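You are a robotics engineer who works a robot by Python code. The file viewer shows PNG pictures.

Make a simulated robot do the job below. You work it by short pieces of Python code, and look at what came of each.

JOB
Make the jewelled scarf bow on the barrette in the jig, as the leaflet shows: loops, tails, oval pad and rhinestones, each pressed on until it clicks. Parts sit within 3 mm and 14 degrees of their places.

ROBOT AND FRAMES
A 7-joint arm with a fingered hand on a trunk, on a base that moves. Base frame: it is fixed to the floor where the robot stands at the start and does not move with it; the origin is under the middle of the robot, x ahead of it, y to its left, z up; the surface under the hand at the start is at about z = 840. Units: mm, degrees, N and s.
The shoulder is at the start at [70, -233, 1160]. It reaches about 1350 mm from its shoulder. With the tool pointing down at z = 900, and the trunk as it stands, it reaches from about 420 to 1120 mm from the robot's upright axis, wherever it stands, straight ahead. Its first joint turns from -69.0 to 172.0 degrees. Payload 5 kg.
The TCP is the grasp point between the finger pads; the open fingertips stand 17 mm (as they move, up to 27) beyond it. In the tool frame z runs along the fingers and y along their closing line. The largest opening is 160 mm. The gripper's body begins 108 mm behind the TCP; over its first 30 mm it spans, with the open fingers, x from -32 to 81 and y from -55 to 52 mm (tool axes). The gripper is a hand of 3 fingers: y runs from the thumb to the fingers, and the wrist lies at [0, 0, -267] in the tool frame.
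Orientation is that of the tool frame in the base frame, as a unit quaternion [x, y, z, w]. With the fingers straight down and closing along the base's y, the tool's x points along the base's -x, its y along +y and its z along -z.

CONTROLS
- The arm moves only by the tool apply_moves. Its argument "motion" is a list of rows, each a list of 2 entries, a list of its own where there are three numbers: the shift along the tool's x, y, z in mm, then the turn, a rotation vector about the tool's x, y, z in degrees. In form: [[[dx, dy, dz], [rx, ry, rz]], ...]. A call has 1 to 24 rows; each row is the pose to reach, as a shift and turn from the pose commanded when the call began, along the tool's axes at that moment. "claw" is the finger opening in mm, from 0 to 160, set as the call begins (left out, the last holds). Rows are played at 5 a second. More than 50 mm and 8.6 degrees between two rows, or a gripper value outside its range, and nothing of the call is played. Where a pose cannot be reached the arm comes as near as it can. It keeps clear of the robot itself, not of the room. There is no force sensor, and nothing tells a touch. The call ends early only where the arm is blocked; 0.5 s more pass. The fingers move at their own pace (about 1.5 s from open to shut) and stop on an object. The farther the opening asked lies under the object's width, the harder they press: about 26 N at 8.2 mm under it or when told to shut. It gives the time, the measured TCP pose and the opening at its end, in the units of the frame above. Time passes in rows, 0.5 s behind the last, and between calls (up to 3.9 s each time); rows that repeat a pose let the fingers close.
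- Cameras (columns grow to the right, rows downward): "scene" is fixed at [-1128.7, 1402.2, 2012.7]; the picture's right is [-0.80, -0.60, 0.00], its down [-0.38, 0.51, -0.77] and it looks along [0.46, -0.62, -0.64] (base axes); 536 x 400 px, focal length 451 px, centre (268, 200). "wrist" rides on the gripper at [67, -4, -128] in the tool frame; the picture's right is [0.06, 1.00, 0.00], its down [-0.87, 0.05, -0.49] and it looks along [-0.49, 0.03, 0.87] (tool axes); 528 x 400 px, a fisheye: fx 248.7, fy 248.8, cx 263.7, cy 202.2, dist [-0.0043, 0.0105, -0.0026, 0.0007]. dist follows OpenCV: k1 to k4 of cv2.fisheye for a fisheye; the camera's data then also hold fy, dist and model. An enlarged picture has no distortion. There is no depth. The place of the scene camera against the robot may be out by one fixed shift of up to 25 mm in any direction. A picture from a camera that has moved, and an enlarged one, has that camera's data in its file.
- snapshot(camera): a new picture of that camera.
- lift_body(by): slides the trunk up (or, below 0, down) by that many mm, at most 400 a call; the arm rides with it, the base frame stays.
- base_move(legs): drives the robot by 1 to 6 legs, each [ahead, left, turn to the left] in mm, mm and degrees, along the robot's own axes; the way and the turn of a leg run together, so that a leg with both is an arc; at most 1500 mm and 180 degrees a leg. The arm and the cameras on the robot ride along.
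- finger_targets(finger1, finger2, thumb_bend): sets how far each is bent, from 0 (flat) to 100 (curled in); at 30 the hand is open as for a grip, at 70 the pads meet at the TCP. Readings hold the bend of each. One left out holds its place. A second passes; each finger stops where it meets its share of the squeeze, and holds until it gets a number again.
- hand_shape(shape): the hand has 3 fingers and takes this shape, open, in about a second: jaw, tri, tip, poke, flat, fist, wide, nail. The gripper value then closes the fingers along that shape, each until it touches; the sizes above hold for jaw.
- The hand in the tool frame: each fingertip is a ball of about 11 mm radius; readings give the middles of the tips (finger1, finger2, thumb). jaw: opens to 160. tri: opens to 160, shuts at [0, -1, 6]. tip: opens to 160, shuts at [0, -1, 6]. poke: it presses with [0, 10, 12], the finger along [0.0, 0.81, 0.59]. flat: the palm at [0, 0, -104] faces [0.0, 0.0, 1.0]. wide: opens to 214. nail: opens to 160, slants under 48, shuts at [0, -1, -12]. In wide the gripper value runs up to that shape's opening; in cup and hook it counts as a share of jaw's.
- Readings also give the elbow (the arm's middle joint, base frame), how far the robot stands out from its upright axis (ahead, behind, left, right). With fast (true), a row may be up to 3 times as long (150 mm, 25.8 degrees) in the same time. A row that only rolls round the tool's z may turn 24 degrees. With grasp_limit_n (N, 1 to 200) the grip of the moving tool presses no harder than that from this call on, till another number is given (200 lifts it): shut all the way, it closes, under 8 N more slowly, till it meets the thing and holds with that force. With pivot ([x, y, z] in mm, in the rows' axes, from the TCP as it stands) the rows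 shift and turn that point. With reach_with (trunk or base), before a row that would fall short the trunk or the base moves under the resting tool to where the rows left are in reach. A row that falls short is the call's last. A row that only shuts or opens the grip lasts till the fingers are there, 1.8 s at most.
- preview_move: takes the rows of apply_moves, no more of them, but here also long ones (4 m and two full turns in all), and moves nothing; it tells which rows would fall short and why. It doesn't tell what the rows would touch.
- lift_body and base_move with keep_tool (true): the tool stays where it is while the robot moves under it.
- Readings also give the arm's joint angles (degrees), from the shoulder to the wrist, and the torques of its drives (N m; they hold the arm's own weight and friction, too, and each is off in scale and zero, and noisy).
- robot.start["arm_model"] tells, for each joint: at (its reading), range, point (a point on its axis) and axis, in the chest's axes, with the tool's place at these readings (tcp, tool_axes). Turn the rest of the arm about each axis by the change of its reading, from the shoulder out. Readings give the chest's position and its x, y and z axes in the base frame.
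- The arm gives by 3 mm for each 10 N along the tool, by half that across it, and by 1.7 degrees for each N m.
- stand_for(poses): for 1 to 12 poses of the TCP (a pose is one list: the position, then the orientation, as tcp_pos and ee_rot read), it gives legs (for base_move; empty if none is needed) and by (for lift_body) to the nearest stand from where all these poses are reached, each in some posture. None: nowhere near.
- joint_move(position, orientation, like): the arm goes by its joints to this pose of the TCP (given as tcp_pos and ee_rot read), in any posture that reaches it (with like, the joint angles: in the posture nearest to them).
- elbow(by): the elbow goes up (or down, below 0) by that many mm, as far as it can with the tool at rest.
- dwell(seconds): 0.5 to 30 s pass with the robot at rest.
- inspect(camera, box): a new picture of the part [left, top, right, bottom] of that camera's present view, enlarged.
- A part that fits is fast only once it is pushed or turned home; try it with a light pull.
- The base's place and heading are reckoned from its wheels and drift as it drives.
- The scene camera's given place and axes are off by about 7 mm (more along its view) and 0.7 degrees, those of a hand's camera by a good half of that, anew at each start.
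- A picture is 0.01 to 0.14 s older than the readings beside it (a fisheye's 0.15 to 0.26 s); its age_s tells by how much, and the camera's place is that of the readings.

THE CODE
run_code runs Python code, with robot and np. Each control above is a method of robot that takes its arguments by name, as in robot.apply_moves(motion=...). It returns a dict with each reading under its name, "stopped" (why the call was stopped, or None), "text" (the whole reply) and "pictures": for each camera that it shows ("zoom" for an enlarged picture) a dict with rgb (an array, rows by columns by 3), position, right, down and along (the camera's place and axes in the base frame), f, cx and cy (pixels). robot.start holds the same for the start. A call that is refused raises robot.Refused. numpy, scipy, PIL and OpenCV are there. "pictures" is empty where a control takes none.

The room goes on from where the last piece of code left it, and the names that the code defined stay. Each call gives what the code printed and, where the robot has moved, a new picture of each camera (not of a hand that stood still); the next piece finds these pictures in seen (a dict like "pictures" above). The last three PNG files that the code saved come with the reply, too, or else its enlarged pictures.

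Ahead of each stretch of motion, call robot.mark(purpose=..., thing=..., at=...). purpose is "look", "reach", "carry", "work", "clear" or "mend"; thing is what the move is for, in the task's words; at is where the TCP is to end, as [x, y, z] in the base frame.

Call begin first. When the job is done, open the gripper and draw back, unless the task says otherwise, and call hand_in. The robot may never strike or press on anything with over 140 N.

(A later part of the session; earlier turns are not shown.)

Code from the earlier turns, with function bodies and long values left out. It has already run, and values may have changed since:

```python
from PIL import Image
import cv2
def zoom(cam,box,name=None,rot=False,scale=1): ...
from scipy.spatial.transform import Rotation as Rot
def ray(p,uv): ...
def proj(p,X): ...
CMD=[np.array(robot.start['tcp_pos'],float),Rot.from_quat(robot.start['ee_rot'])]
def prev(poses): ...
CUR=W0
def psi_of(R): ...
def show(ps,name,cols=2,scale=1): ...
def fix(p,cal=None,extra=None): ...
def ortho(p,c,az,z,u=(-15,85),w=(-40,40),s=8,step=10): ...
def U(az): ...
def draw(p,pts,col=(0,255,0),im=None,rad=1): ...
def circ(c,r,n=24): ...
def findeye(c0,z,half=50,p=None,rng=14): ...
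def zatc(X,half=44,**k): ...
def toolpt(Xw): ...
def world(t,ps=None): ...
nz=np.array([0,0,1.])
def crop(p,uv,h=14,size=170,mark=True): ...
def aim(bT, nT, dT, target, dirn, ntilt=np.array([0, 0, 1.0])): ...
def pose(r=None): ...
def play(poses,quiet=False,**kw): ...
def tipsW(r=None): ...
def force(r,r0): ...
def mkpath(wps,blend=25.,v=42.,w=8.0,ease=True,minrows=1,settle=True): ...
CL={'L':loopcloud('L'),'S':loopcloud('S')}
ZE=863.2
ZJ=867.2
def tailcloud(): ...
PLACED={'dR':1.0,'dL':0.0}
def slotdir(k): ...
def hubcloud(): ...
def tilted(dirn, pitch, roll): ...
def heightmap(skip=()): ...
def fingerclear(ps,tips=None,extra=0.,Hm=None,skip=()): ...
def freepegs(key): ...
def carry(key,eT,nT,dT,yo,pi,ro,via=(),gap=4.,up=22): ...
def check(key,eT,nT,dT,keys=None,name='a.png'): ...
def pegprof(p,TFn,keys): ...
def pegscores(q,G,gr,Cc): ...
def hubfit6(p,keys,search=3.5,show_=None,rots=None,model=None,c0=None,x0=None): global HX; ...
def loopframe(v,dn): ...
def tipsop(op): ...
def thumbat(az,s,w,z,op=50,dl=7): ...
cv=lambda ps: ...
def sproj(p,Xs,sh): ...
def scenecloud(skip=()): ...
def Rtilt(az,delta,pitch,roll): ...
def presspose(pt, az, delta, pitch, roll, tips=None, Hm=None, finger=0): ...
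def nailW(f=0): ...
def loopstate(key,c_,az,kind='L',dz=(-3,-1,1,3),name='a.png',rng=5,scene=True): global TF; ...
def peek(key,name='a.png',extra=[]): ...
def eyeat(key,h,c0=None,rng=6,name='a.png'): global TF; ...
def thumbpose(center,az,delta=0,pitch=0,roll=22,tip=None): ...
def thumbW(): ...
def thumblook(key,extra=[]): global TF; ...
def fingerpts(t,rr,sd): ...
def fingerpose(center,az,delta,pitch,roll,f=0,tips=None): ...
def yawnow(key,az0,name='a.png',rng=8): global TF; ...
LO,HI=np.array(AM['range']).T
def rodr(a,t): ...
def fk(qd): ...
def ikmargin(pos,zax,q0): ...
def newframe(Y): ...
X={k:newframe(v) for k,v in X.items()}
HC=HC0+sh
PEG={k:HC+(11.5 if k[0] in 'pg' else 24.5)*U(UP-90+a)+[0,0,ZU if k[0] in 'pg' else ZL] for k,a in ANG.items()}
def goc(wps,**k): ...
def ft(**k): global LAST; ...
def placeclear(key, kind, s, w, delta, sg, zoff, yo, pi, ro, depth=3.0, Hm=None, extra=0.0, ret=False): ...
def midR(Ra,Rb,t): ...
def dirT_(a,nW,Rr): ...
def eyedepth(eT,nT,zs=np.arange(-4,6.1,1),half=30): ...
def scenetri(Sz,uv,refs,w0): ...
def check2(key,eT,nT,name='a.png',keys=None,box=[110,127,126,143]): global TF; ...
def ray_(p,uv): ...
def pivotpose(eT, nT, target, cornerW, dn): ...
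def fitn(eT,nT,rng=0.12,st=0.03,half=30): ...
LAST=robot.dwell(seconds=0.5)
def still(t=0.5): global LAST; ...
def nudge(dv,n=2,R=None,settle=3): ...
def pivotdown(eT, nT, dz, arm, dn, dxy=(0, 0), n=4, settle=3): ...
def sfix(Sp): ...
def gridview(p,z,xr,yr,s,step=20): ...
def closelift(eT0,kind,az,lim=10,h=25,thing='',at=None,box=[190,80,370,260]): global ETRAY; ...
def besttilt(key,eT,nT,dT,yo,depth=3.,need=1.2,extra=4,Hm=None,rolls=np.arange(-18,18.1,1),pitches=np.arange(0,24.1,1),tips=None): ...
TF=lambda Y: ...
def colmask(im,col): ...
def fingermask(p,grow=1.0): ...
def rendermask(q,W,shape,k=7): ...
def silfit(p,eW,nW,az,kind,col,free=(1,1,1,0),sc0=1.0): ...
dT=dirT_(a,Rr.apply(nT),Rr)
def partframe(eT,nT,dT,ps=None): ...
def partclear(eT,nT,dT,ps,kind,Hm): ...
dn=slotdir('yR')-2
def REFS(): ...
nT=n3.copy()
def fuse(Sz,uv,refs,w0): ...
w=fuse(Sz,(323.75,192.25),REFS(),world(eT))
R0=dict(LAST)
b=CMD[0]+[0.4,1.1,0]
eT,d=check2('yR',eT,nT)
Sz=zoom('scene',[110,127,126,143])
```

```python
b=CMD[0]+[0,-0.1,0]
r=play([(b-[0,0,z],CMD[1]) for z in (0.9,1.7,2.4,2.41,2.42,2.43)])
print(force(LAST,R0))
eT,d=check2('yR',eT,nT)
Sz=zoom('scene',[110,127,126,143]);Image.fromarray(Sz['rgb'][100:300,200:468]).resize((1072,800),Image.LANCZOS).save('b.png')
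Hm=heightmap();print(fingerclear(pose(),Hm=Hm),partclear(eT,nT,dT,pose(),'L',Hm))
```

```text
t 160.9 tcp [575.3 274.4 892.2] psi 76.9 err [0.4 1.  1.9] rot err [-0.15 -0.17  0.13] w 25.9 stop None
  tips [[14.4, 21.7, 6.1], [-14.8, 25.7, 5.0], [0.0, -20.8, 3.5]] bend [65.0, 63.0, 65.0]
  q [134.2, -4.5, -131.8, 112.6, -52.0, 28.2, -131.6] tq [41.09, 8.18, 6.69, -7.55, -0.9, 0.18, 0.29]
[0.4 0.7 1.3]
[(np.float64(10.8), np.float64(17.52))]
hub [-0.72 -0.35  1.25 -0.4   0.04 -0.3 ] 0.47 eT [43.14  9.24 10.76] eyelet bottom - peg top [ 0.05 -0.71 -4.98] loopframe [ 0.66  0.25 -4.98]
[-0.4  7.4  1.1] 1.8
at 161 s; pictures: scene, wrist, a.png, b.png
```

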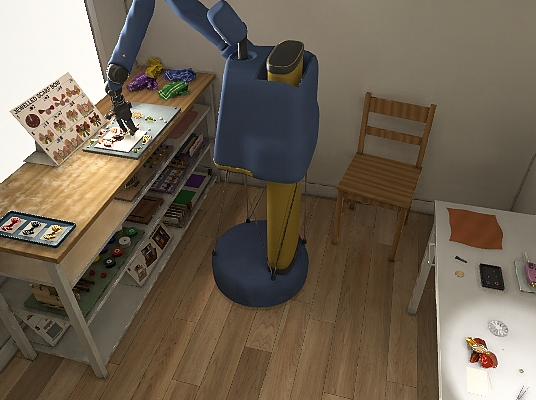

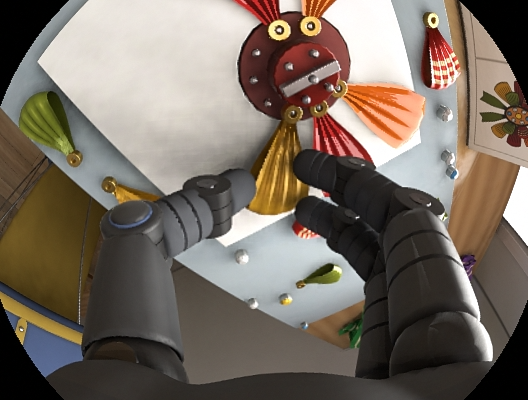

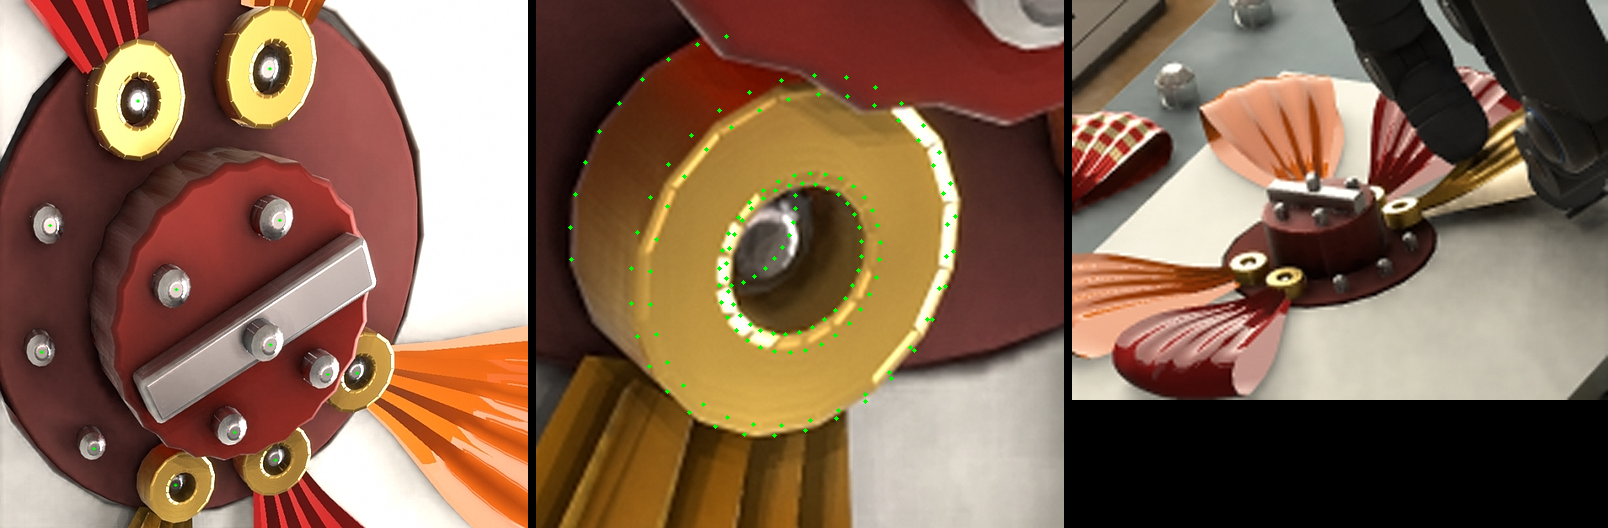

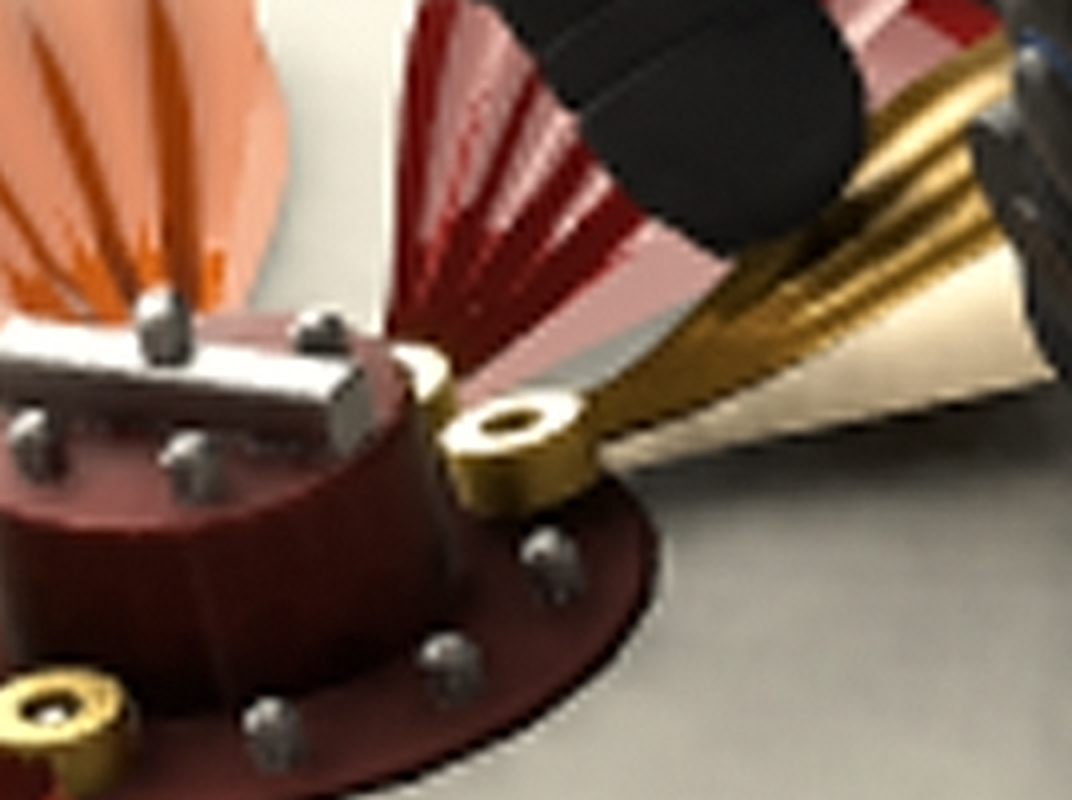

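```python
r=ft(thumb_bend=60)
H=zatc(HC+[0,0,880],52);x,TF,n,rms=hubfit6(H,freepegs('yR'));pk=TF(PEG['yR']);print(np.round(x,2),rms)
Fz=zatc(pk+25*U(dn),85);a,nW,Rl,im=silfit(Fz,pk+[0,0,2],nz,dn,'L','yellow',free=(1,0,0,0));print('yaw',a-slotdir('yR'))
Sz=zoom('scene',[110,127,126,143]);show([im,zatc(pk,22),cv2.resize(Sz['rgb'][100:300,230:430],(528,528),interpolation=cv2.INTER_CUBIC)],'a.png',cols=3)
```

```text
t 162.2 tcp [575.  275.4 892.6] psi 76.9 err [0.1 2.  2.3] rot err [-0.08 -0.26  0.11] w 37.7 stop None
  tips [[14.4, 21.7, 6.1], [-15.9, 24.9, 5.8], [-0.1, -28.8, 4.2]] bend [65.0, 63.0, 60.0]
  q [134.2, -4.5, -131.8, 112.4, -52.0, 28.5, -131.8] tq [37.87, 7.98, 8.68, -6.78, -0.69, 0.47, 0.04]
[-0.39 -1.51  2.62  0.23 -0.29 -0.45] 0.5014958274368954
silfit [ 1.6  0.  -0.  -0. ] 8.25
yaw -0.1971676897163519
at 162 s; pictures: scene, wrist, a.png
```

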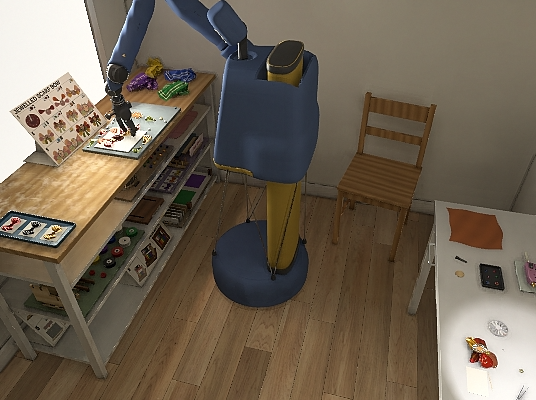

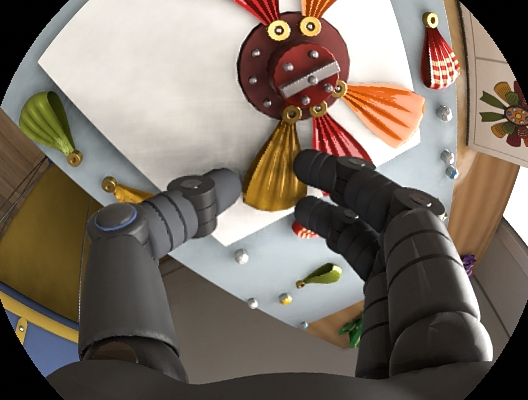

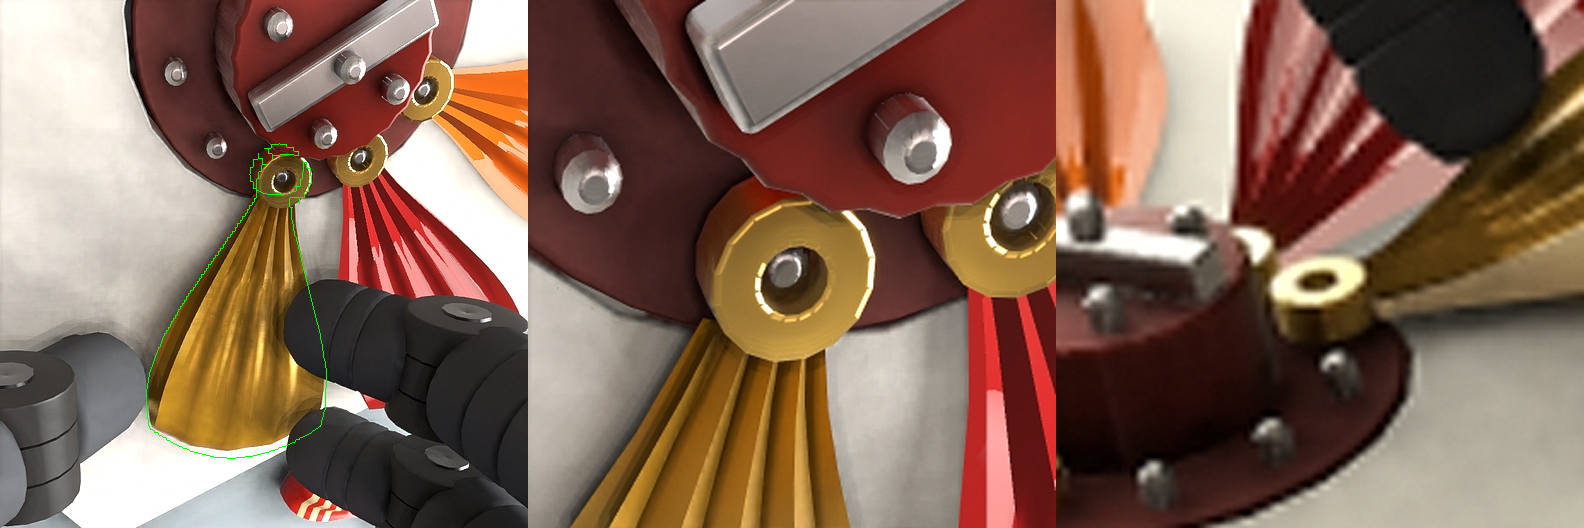

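```python
PLACED['yR']=-0.5
def pressit(key,dl,pi,ro,thing,over=3.5,s=4.5,w=1.0,finger=0,up=19,go_=True,hl=None):
    global R0
    Hm=heightmap();pk=TF(PEG[key]);dn=slotdir(key)+PLACED[key];tips=LAST['fingertips']
    ps,cl=presspose(pk+s*U(dn)+w*U(dn+90),dn,dl,pi,ro,tips=tips,Hm=Hm,finger=finger)
    W=ps[0]+ps[1].apply(fingerpts(tips[finger],11,1));ij=np.round(W[:,:2]-HC[:2]+130).astype(int);k_=np.argmin(W[:,2]-Hm[ij[:,0],ij[:,1]])
    print('press pose',np.round(ps[0],1),round(psi_of(ps[1]),1),cl,'touch',loopframe(W[k_]-pk+[0,0,4.7],dn))
    p0,Rc=pose();e_=p0-CMD[0];dR=Rc.inv()*CMD[1];cv=lambda w:[(a-e_,b*dR) for a,b in w]
    seg1=[(p0+[0,0,up],Rc),(ps[0]+[0,0,17]+5*U(dn),ps[1]),(ps[0]+[0,0,5],ps[1])]
    rows=mkpath(cv(seg1),v=14,w=6,blend=6,settle=False)
    print('least clearance on the way',min(fingerclear((a+e_,b),tips,Hm=Hm).min() for a,b in rows[1:]))
    pv=prev(rows)['text'].split('\n')[0];print(pv)
    if not go_ or 'every row' not in pv:return ps
    robot.mark(purpose='work',thing=thing,at=[float(v) for v in ps[0]])
    play(rows,quiet=True);R0=dict(LAST)
    b=CMD[0].copy();play([(b-[0,0,z],CMD[1]) for z in (3,5.5,5+over*0.7,5+over,5.01+over)])
    print('force',force(LAST,R0),'nail',loopframe(nailW(finger)-pk+[0,0,4.7],dn));return ps
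ps=pressit('yR',2,20,5,'yellow loop')
Sz=zoom('scene',[110,127,126,143]);show([zatc(TF(PEG['yR']),26),cv2.resize(Sz['rgb'][100:300,230:430],(528,528),interpolation=cv2.INTER_CUBIC)],'a.png')
```

```text
press pose [566.  299.5 898.9] 74.1 [ 0.   5.4 10.8] touch [4.5 1.  6. ]
least clearance on the way 5.0
every row is in reach
t 165.2 tcp [565.2 300.7 894.6] psi 74.0 err [-0.7  1.8  1.7] rot err [-0.36  0.22  0.15] w 37.2 stop None
  tips [[15.4, 17.7, 4.7], [-14.9, 26.2, 5.7], [0.1, -31.8, 5.5]] bend [67.0, 62.0, 60.0]
  q [129.8, -6.9, -130.7, 102.3, -58.2, 42.2, -136.7] tq [39.7, 9.34, 8.0, -8.97, -0.54, -0.23, -0.06]
force [-0.5  1.2  5.8] nail [ 2.53 -3.66  3.61]
at 165 s; pictures: scene, wrist, a.png
```

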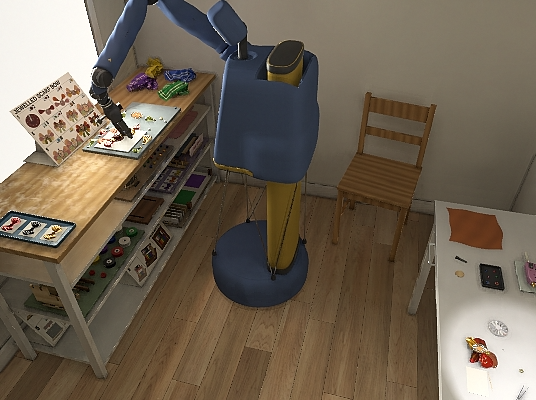

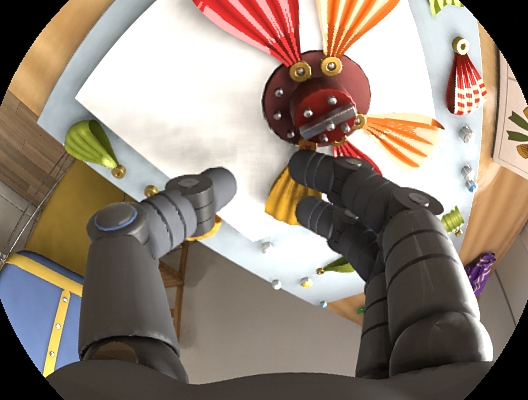

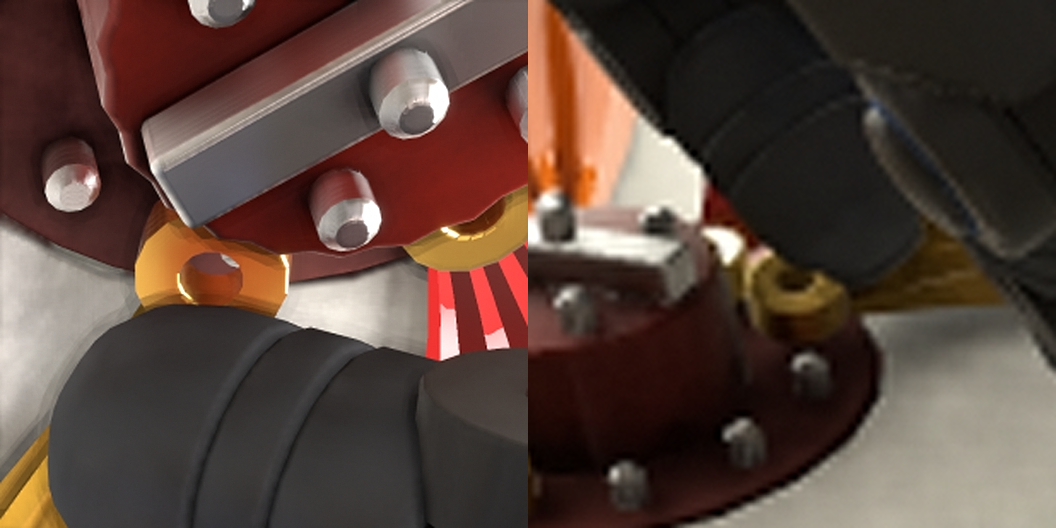

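```python
still()
Sz=zoom('scene',[114,124,130,140]);Image.fromarray(Sz['rgb'][80:330,130:465]).resize((1072,800),Image.LANCZOS).save('b.png')
Fz=zoom('wrist',[240,110,370,240]);show([Fz,zatc(TF(PEG['yR']),20)],'a.png',scale=1.4)
print(LAST['fingertips'],force(LAST,R0))
```

```text
[[15.4, 17.7, 4.7], [-14.9, 26.2, 5.7], [0.1, -31.8, 5.5]] [0.1 1.9 5.8]
at 166 s; pictures: scene, wrist, b.png, a.png
```

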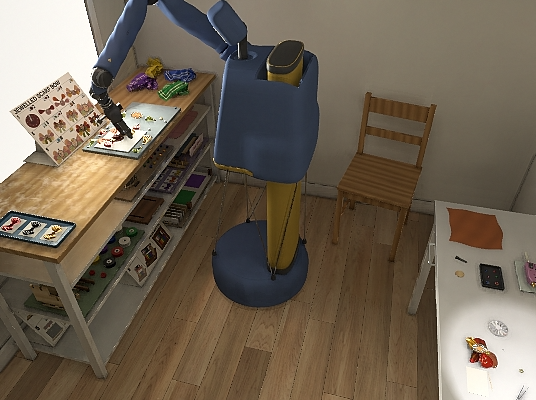

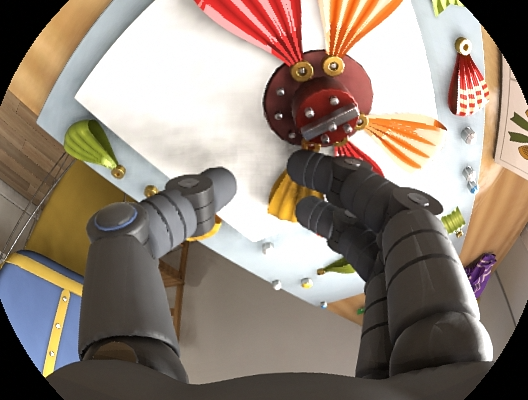

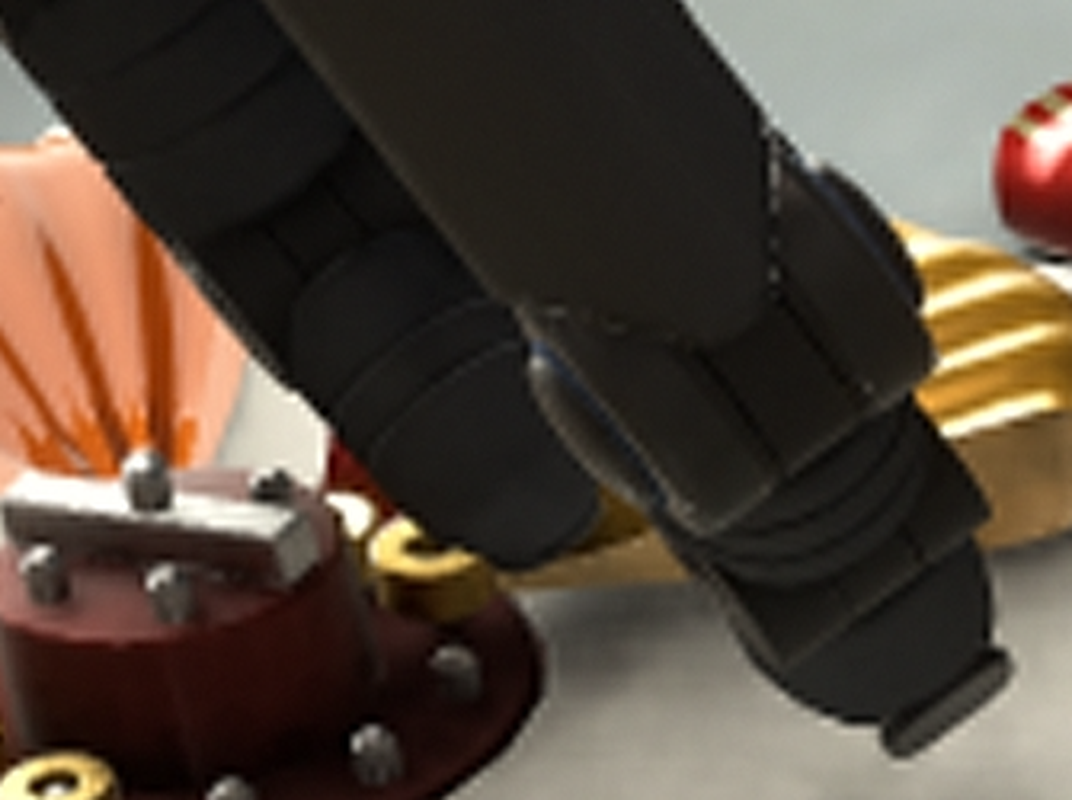

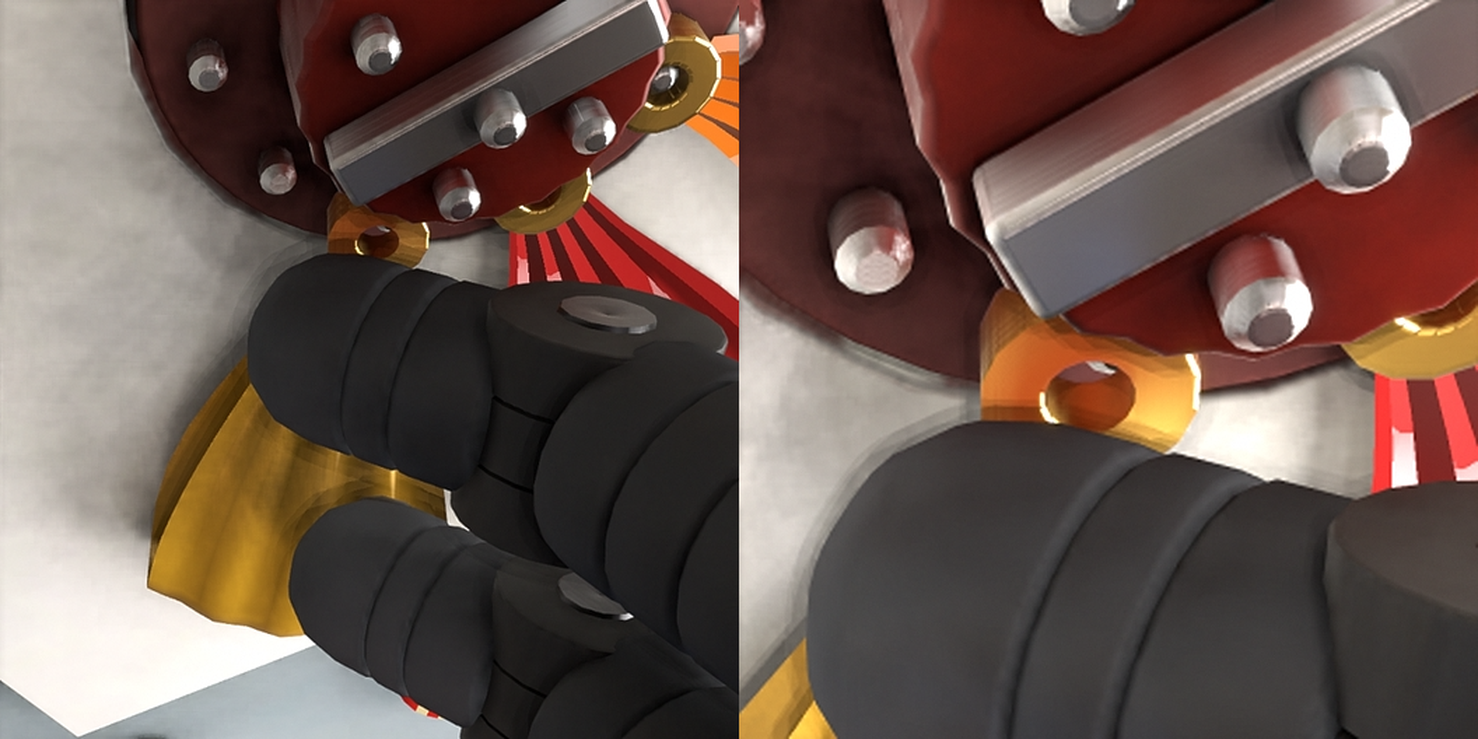

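```python
H=zatc(HC+[0,0,880],52);x,TF,n,rms=hubfit6(H,freepegs('yR'));pk=TF(PEG['yR']);print(np.round(x,2),rms)
dn=slotdir('yR')
for t in tipsW():print(loopframe(t-pk+[0,0,4.7],dn))
print(loopframe(nailW()-pk+[0,0,4.7],dn))
Fz=zoom('wrist',[240,110,370,240])
im=draw(Fz,np.r_[circ(pk+[0,0,1.3],5.2),circ(pk+[0,0,1.3],2.4)],rad=1)
b0=pk-[0,0,4.7];Rl=Rot.from_euler('z',dn,degrees=True);m=rendermask(fix(Fz),b0+Rl.apply(CL['L']),im.shape[:2],11);cs,_=cv2.findContours(m.astype(np.uint8),cv2.RETR_EXTERNAL,cv2.CHAIN_APPROX_NONE);cv2.drawContours(im,cs,-1,(0,255,255),1)
im=draw(Fz,[nailW()],(255,0,255),im,3)
Image.fromarray(im).resize((1056,1056),Image.LANCZOS).save('a.png')
```

```text
[ 0.72 -1.43  0.56  0.31  0.66 -0.51] 0.549325468551665
[ 5.86 -6.44 19.24]
[34.35  2.57 29.15]
[ 22.59 -55.47  20.12]
[ 3.44 -4.02  5.16]
at 166 s; pictures: a.png
```

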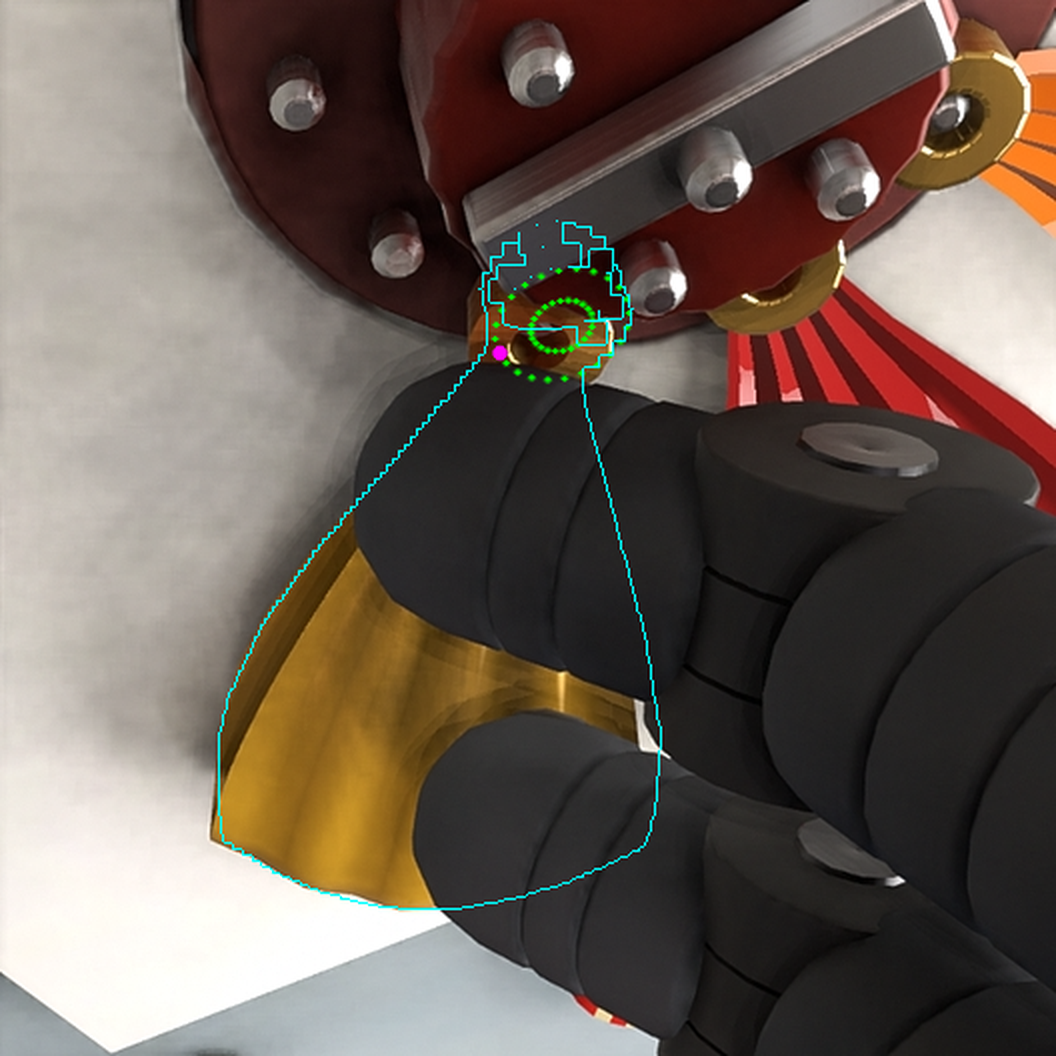

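```python
robot.mark(purpose='mend',thing='yellow loop',at=[float(v) for v in pose()[0]+3.5*U(dn+90)])
r=nudge(3.5*U(dn+90)-0.7*U(dn)+[0,0,0.4],n=3,settle=3)
print(force(LAST,R0))
def eyecheck(key,name='a.png',box=[110,127,126,143],cr=(230,100)):
    global TF
    H=zatc(HC+[0,0,880],52);x,TF,n,rms=hubfit6(H,freepegs(key));pk=TF(PEG[key]);dn=slotdir(key)
    print('hub',np.round(x,2),round(rms,2),'ball',loopframe(tipsW()[0]-pk+[0,0,4.7],dn))
    p=zatc(pk,22);im=draw(p,np.r_[circ(pk+[0,0,1.3],5.2),circ(pk+[0,0,1.3],2.4)],rad=1)
    Sz=zoom('scene',box);q=sfix(Sz);u,v=proj(q,PEG[key])[0]
    S=crop(Sz,(u,v),60,528,mark=False)
    for a,b in proj(q,np.r_[circ(PEG[key]+[0,0,1.3],5.2)]):cv2.circle(S,(int(264+4.4*(a-u)),int(264+4.4*(b-v))),1,(0,255,0),-1)
    show([im,S,zatc(pk+25*U(dn),85)],name,cols=3)
eyecheck('yR')
```

```text
t 167.2 tcp [569.2 299.9 893.2] psi 74.3 err [-0.3  1.3 -0.1] rot err [-0.09  0.2  -0.15] w 38.0 stop None
  tips [[14.4, 18.2, 5.1], [-14.9, 26.2, 5.7], [0.1, -31.8, 5.5]] bend [66.0, 62.0, 60.0]
  q [129.6, -6.8, -131.0, 102.0, -58.1, 42.4, -137.2] tq [42.59, 9.81, 9.56, -10.86, -0.76, -0.03, 0.18]
[-0.7  0.   0.3]
hub [-0.45 -0.53  0.66  0.36  0.77 -0.4 ] 0.55 ball [ 6.75 -2.73 18.4 ]
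at 167 s; pictures: scene, wrist, a.png
```

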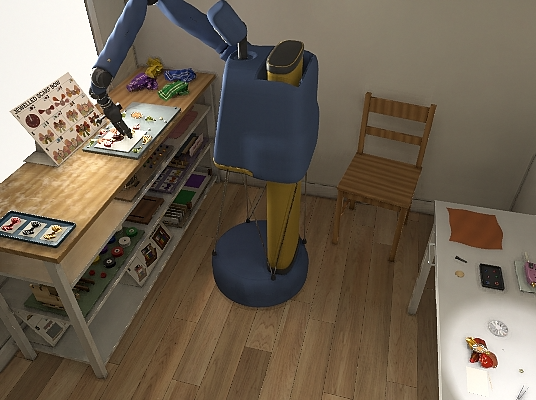

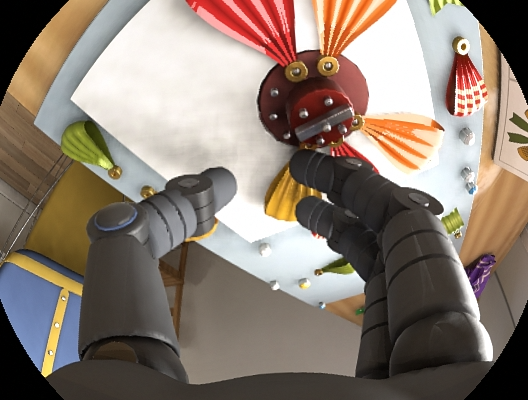

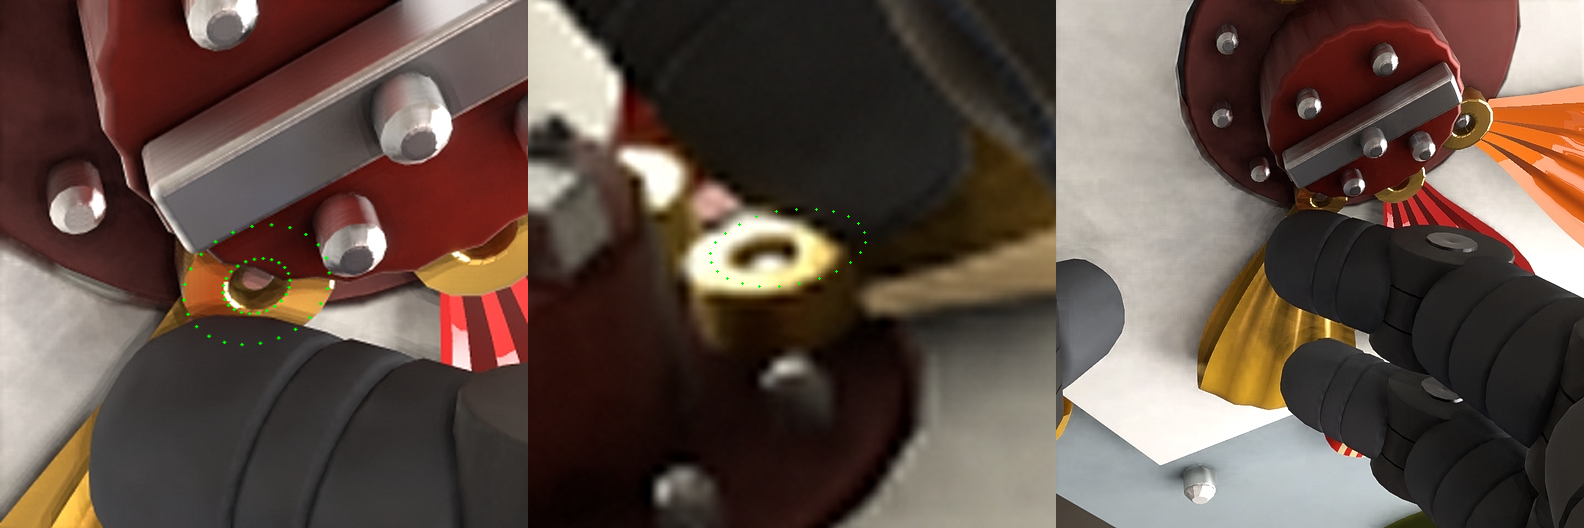

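```python
robot.mark(purpose='work',thing='yellow loop',at=[float(v) for v in pose()[0]-[0,0,2]])
r=nudge(1.5*U(dn+90)+[0,0,-3.2],n=2,settle=2)
print(force(LAST,R0))
eyecheck('yR')
```

```text
t 168.1 tcp [571.  299.4 891.9] psi 74.1 err [0.1 1.2 1.8] rot err [-0.12  0.27  0.11] w 36.2 stop None
  tips [[14.5, 16.5, 3.6], [-14.9, 26.2, 5.7], [0.1, -31.8, 5.5]] bend [68.0, 62.0, 60.0]
  q [129.5, -6.8, -131.2, 101.9, -58.2, 42.2, -137.3] tq [39.12, 8.9, 8.99, -9.45, 0.09, -0.84, -0.06]
[-2.1 -0.8  7.6]
hub [-0.97 -0.51  0.21  0.48  0.4  -0.47] 0.44 ball [ 6.59 -2.13 18.28]
at 168 s; pictures: scene, wrist, a.png
```

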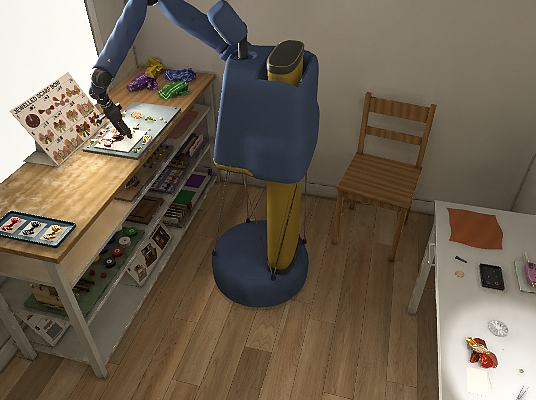

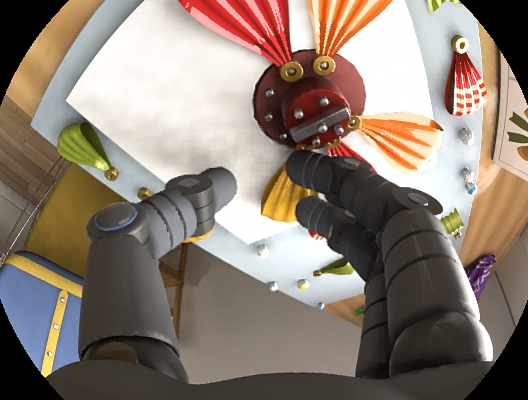

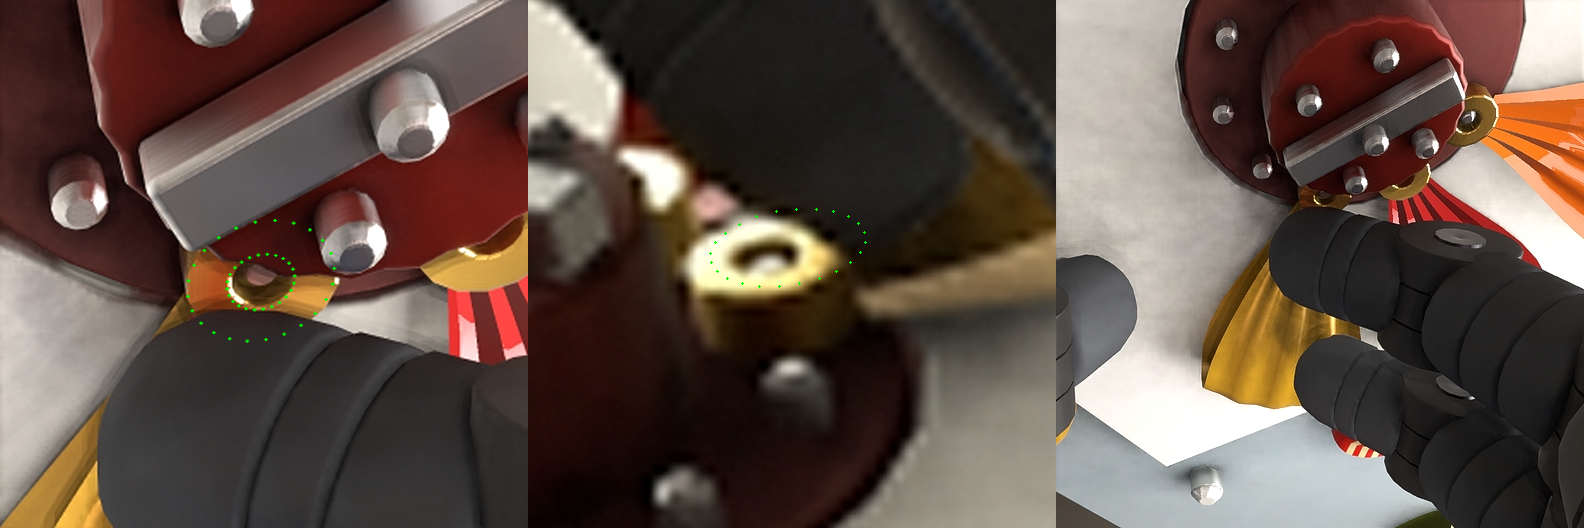

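```python
CROOK=dict(eT=np.array([43.3,9.5,11.8]),nT=nT.copy(),dT=dT.copy());print(CROOK)
eY2=X['eY2'].copy();azY2=X['azY2']
def crookpose(e,az,ds=0,dw=0,dh=0,droll=0):
    C=CROOK;return aim(C['eT']-6*C['nT'],C['nT'],C['dT'],e-[0,0,6]+ds*U(az)+dw*U(az+90)+[0,0,dh],az,tilted(az,0,droll))
gp=crookpose(eY2,azY2,ds=2.5,dh=1,droll=-2);print(np.round(gp[0],1),psi_of(gp[1]),np.round(gp[1].apply([0,0,1]),2))
p0,Rc=pose()
for t in tipsop(34):print(loopframe(world(t,gp)-eY2+[0,0,6],azY2))
pv=prev([(p0+[0,0,30],Rc),(gp[0]+[0,0,30],gp[1]),gp]);print(pv['text'])
print(LO,HI)
```

```text
{'eT': array([43.3,  9.5, 11.8]), 'nT': array([-0.09915326,  0.32076081, -0.94195601]), 'dT': array([-0.991766  , -0.1063258 ,  0.07137946])}
[480.4 244.1 876.9] 122.64890057881182 [ 0.29  0.08 -0.95]
[28.23 18.39 20.57]
[57.99 20.81 23.47]
[ 49.05 -34.96   6.57]
every row is in reach
fingertips at the last pose, as now bent (base frame): [[486.0, 268.0, 878.0], [510.0, 248.0, 880.0], [456.0, 229.0, 863.0]]
[ -66.  -23. -147.    2.  -84. -115. -172.] [170. 147. 147. 144.  84. 115. 172.]
at 168 s; pictures: scene, wrist
```

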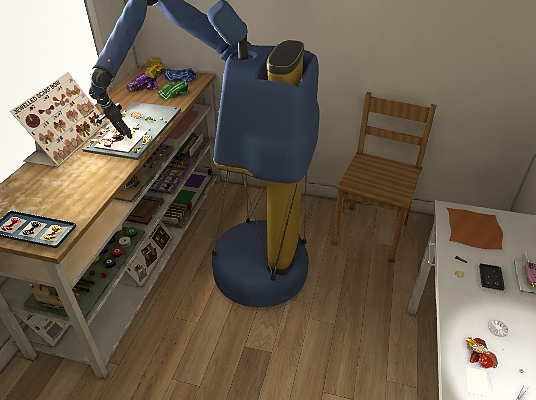

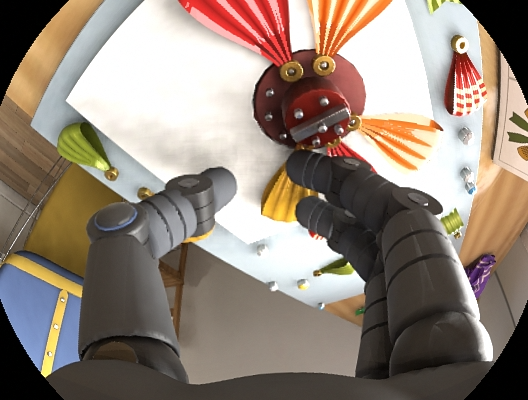

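```python
def nailpose(pt,az,delta,pitch,roll,tips,f=1):
    R=Rtilt(az,delta,pitch,roll);t=np.array(tips[f],float)+[0,1.5,12.6];return (np.array(pt)-R.apply(t),R)
b0=eY2-[0,0,6]
gp=nailpose(b0+61*U(azY2)+24.5*U(azY2+90)+[0,0,12],azY2,4.6,5,13,tipsop(36))
for t in tipsop(36):print(loopframe(world(t,gp)-b0,azY2))
hv=(gp[0]+[0,0,26],gp[1])
wps=[(p0+[0,0,24],Rc),(hv[0]+[14,9,10],midR(Rc,gp[1],0.85)),hv]
robot.mark(purpose='reach',thing='yellow loop',at=[float(v) for v in gp[0]])
r=goc(wps,claw=36,lim=10,v=30,blend=14);still()
eyecheck('yR','b.png')
e_,s_,p=findeye(eY2,ZE,rng=8);print(e_,s_)
Fz=zatc(e_+25*U(azY2),85);a,nW,Rl,im=silfit(Fz,e_,nz,azY2,'L','yellow',free=(1,0,0,1));print(a)
show([im,ortho(CUR,e_,a,ZJ,u=(-40,80),w=(-45,45),s=5.5)],'a.png')
```

```text
[30.29 18.16 20.83]
[60.06 20.22 23.91]
[ 50.38 -38.39  10.56]
t 170.4 tcp [480.6 243.  903.8] psi 121.8 err [-0.5  1.6  1.2] rot err [-0.   -0.18 -0.01] w 36.3 stop None
  tips [[15.3, 29.1, 6.7], [-15.2, 29.3, 7.6], [-0.3, -30.9, 5.0]] bend [60.0, 61.0, 61.0]
  q [138.8, 1.4, -124.8, 132.4, -46.5, 9.0, -159.3] tq [34.49, 7.33, 8.15, -7.61, -0.81, -0.25, 0.25]
hub [-0.31  0.38  0.36 -0.16  0.26 -0.41] 0.12 ball [ 66.66 -81.22  32.81]
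[467.6  289.15 863.2 ] 17.39379905312853
silfit [ 0.9  0.  -0.  -1.5] 60.04
-61.06133799766026
at 171 s; pictures: scene, wrist, b.png, a.png
```

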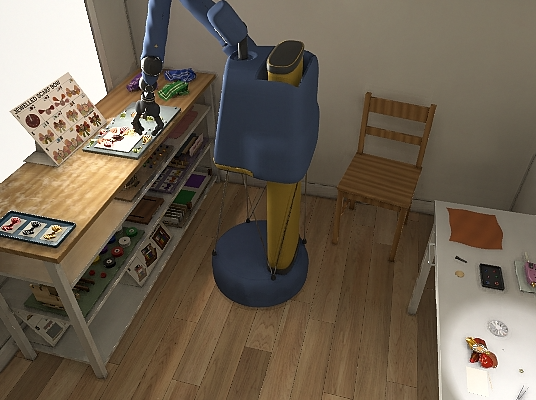

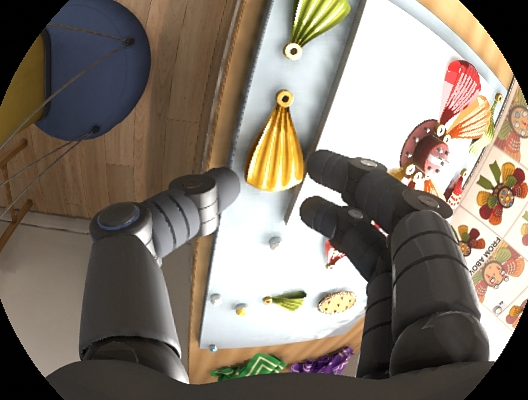

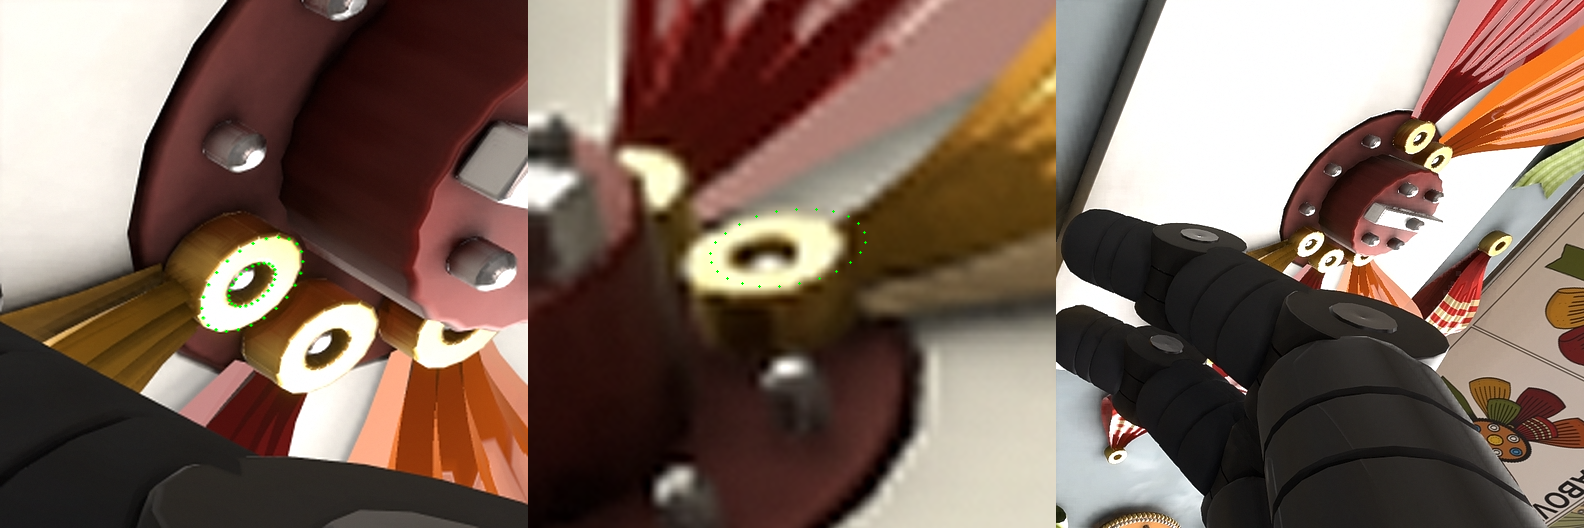

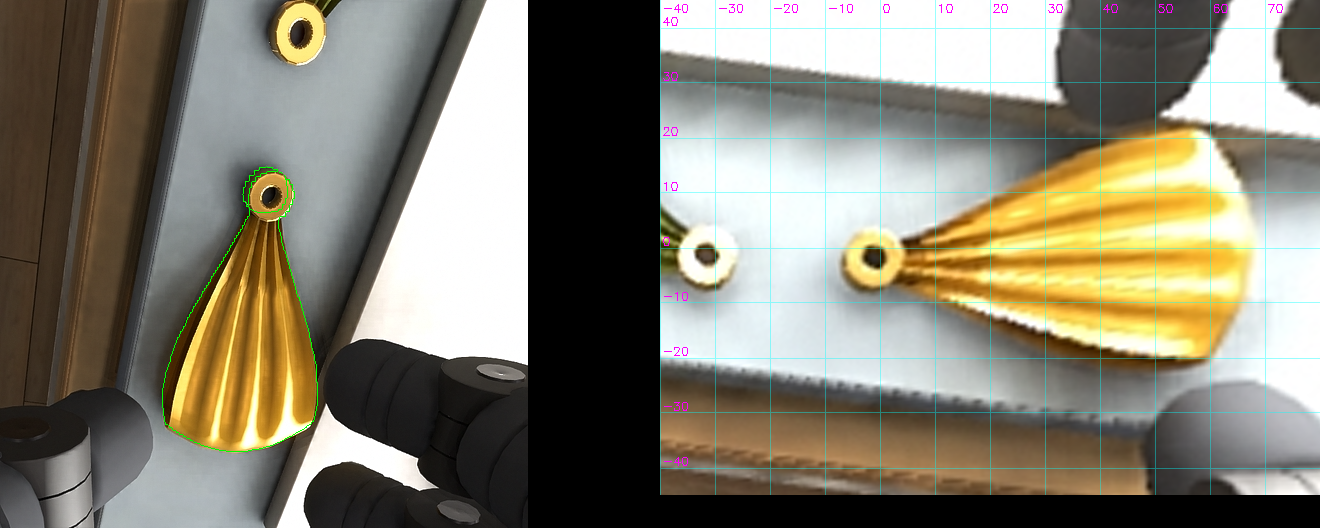

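```python
eY2=e_.copy();azY2=a;b0=eY2-[0,0,6]
gp=nailpose(b0+58.5*U(azY2)+22.5*U(azY2+90)+[0,0,11.3],azY2,4.6,5,13,LAST['fingertips'])
for t in LAST['fingertips']:print(loopframe(world(t,gp)-b0,azY2))
R0=dict(LAST)
r=goc([(gp[0]+[0,0,12],gp[1]),gp],v=8,w=4,blend=5);still()
print(force(LAST,R0))
e2,s_,p=findeye(eY2,ZE,rng=4);print(e2-eY2)
for f in range(3):print('ball',loopframe(tipsW()[f]-e2+[0,0,6],azY2),'nail',loopframe(world(np.array(LAST['fingertips'][f])+([0,1.5,12.6] if f<2 else [0,-9.5,12.8]))-e2+[0,0,6],azY2))
u,v=proj(sfix(seen['scene']),gp[0]-[0,0,8])[0]
show([zoom('wrist',[205,85,355,245]),zoom('scene',[int(u)-10,int(v)-10,int(u)+10,int(v)+10])],'a.png',scale=1.4)
```

```text
[27.24 15.73 20.91]
[57.56 18.22 23.21]
[ 47.95 -41.91  11.16]
t 172.4 tcp [479.6 243.5 882.8] psi 122.7 err [0.4 1.8 2.8] rot err [-0.57 -0.02  0.29] w 36.6 stop None
  tips [[15.3, 29.1, 6.7], [-15.1, 27.7, 6.1], [-0.3, -30.9, 5.0]] bend [60.0, 61.0, 61.0]
  q [137.2, 0.5, -126.0, 132.9, -45.6, 5.5, -159.3] tq [32.37, 6.52, 7.6, -4.57, -0.26, -0.09, 0.1]
[1.1 0.3 2.4]
[ 0.85 -1.15  0.  ]
ball [27.48 16.54 22.83] nail [28.37 20.92 10.96]
ball [57.74 17.05 26.1 ] nail [58.63 21.42 14.23]
ball [ 48.03 -41.06  12.55] nail [ 49.9  -47.31  -2.  ]
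at 173 s; pictures: scene, wrist, a.png
```

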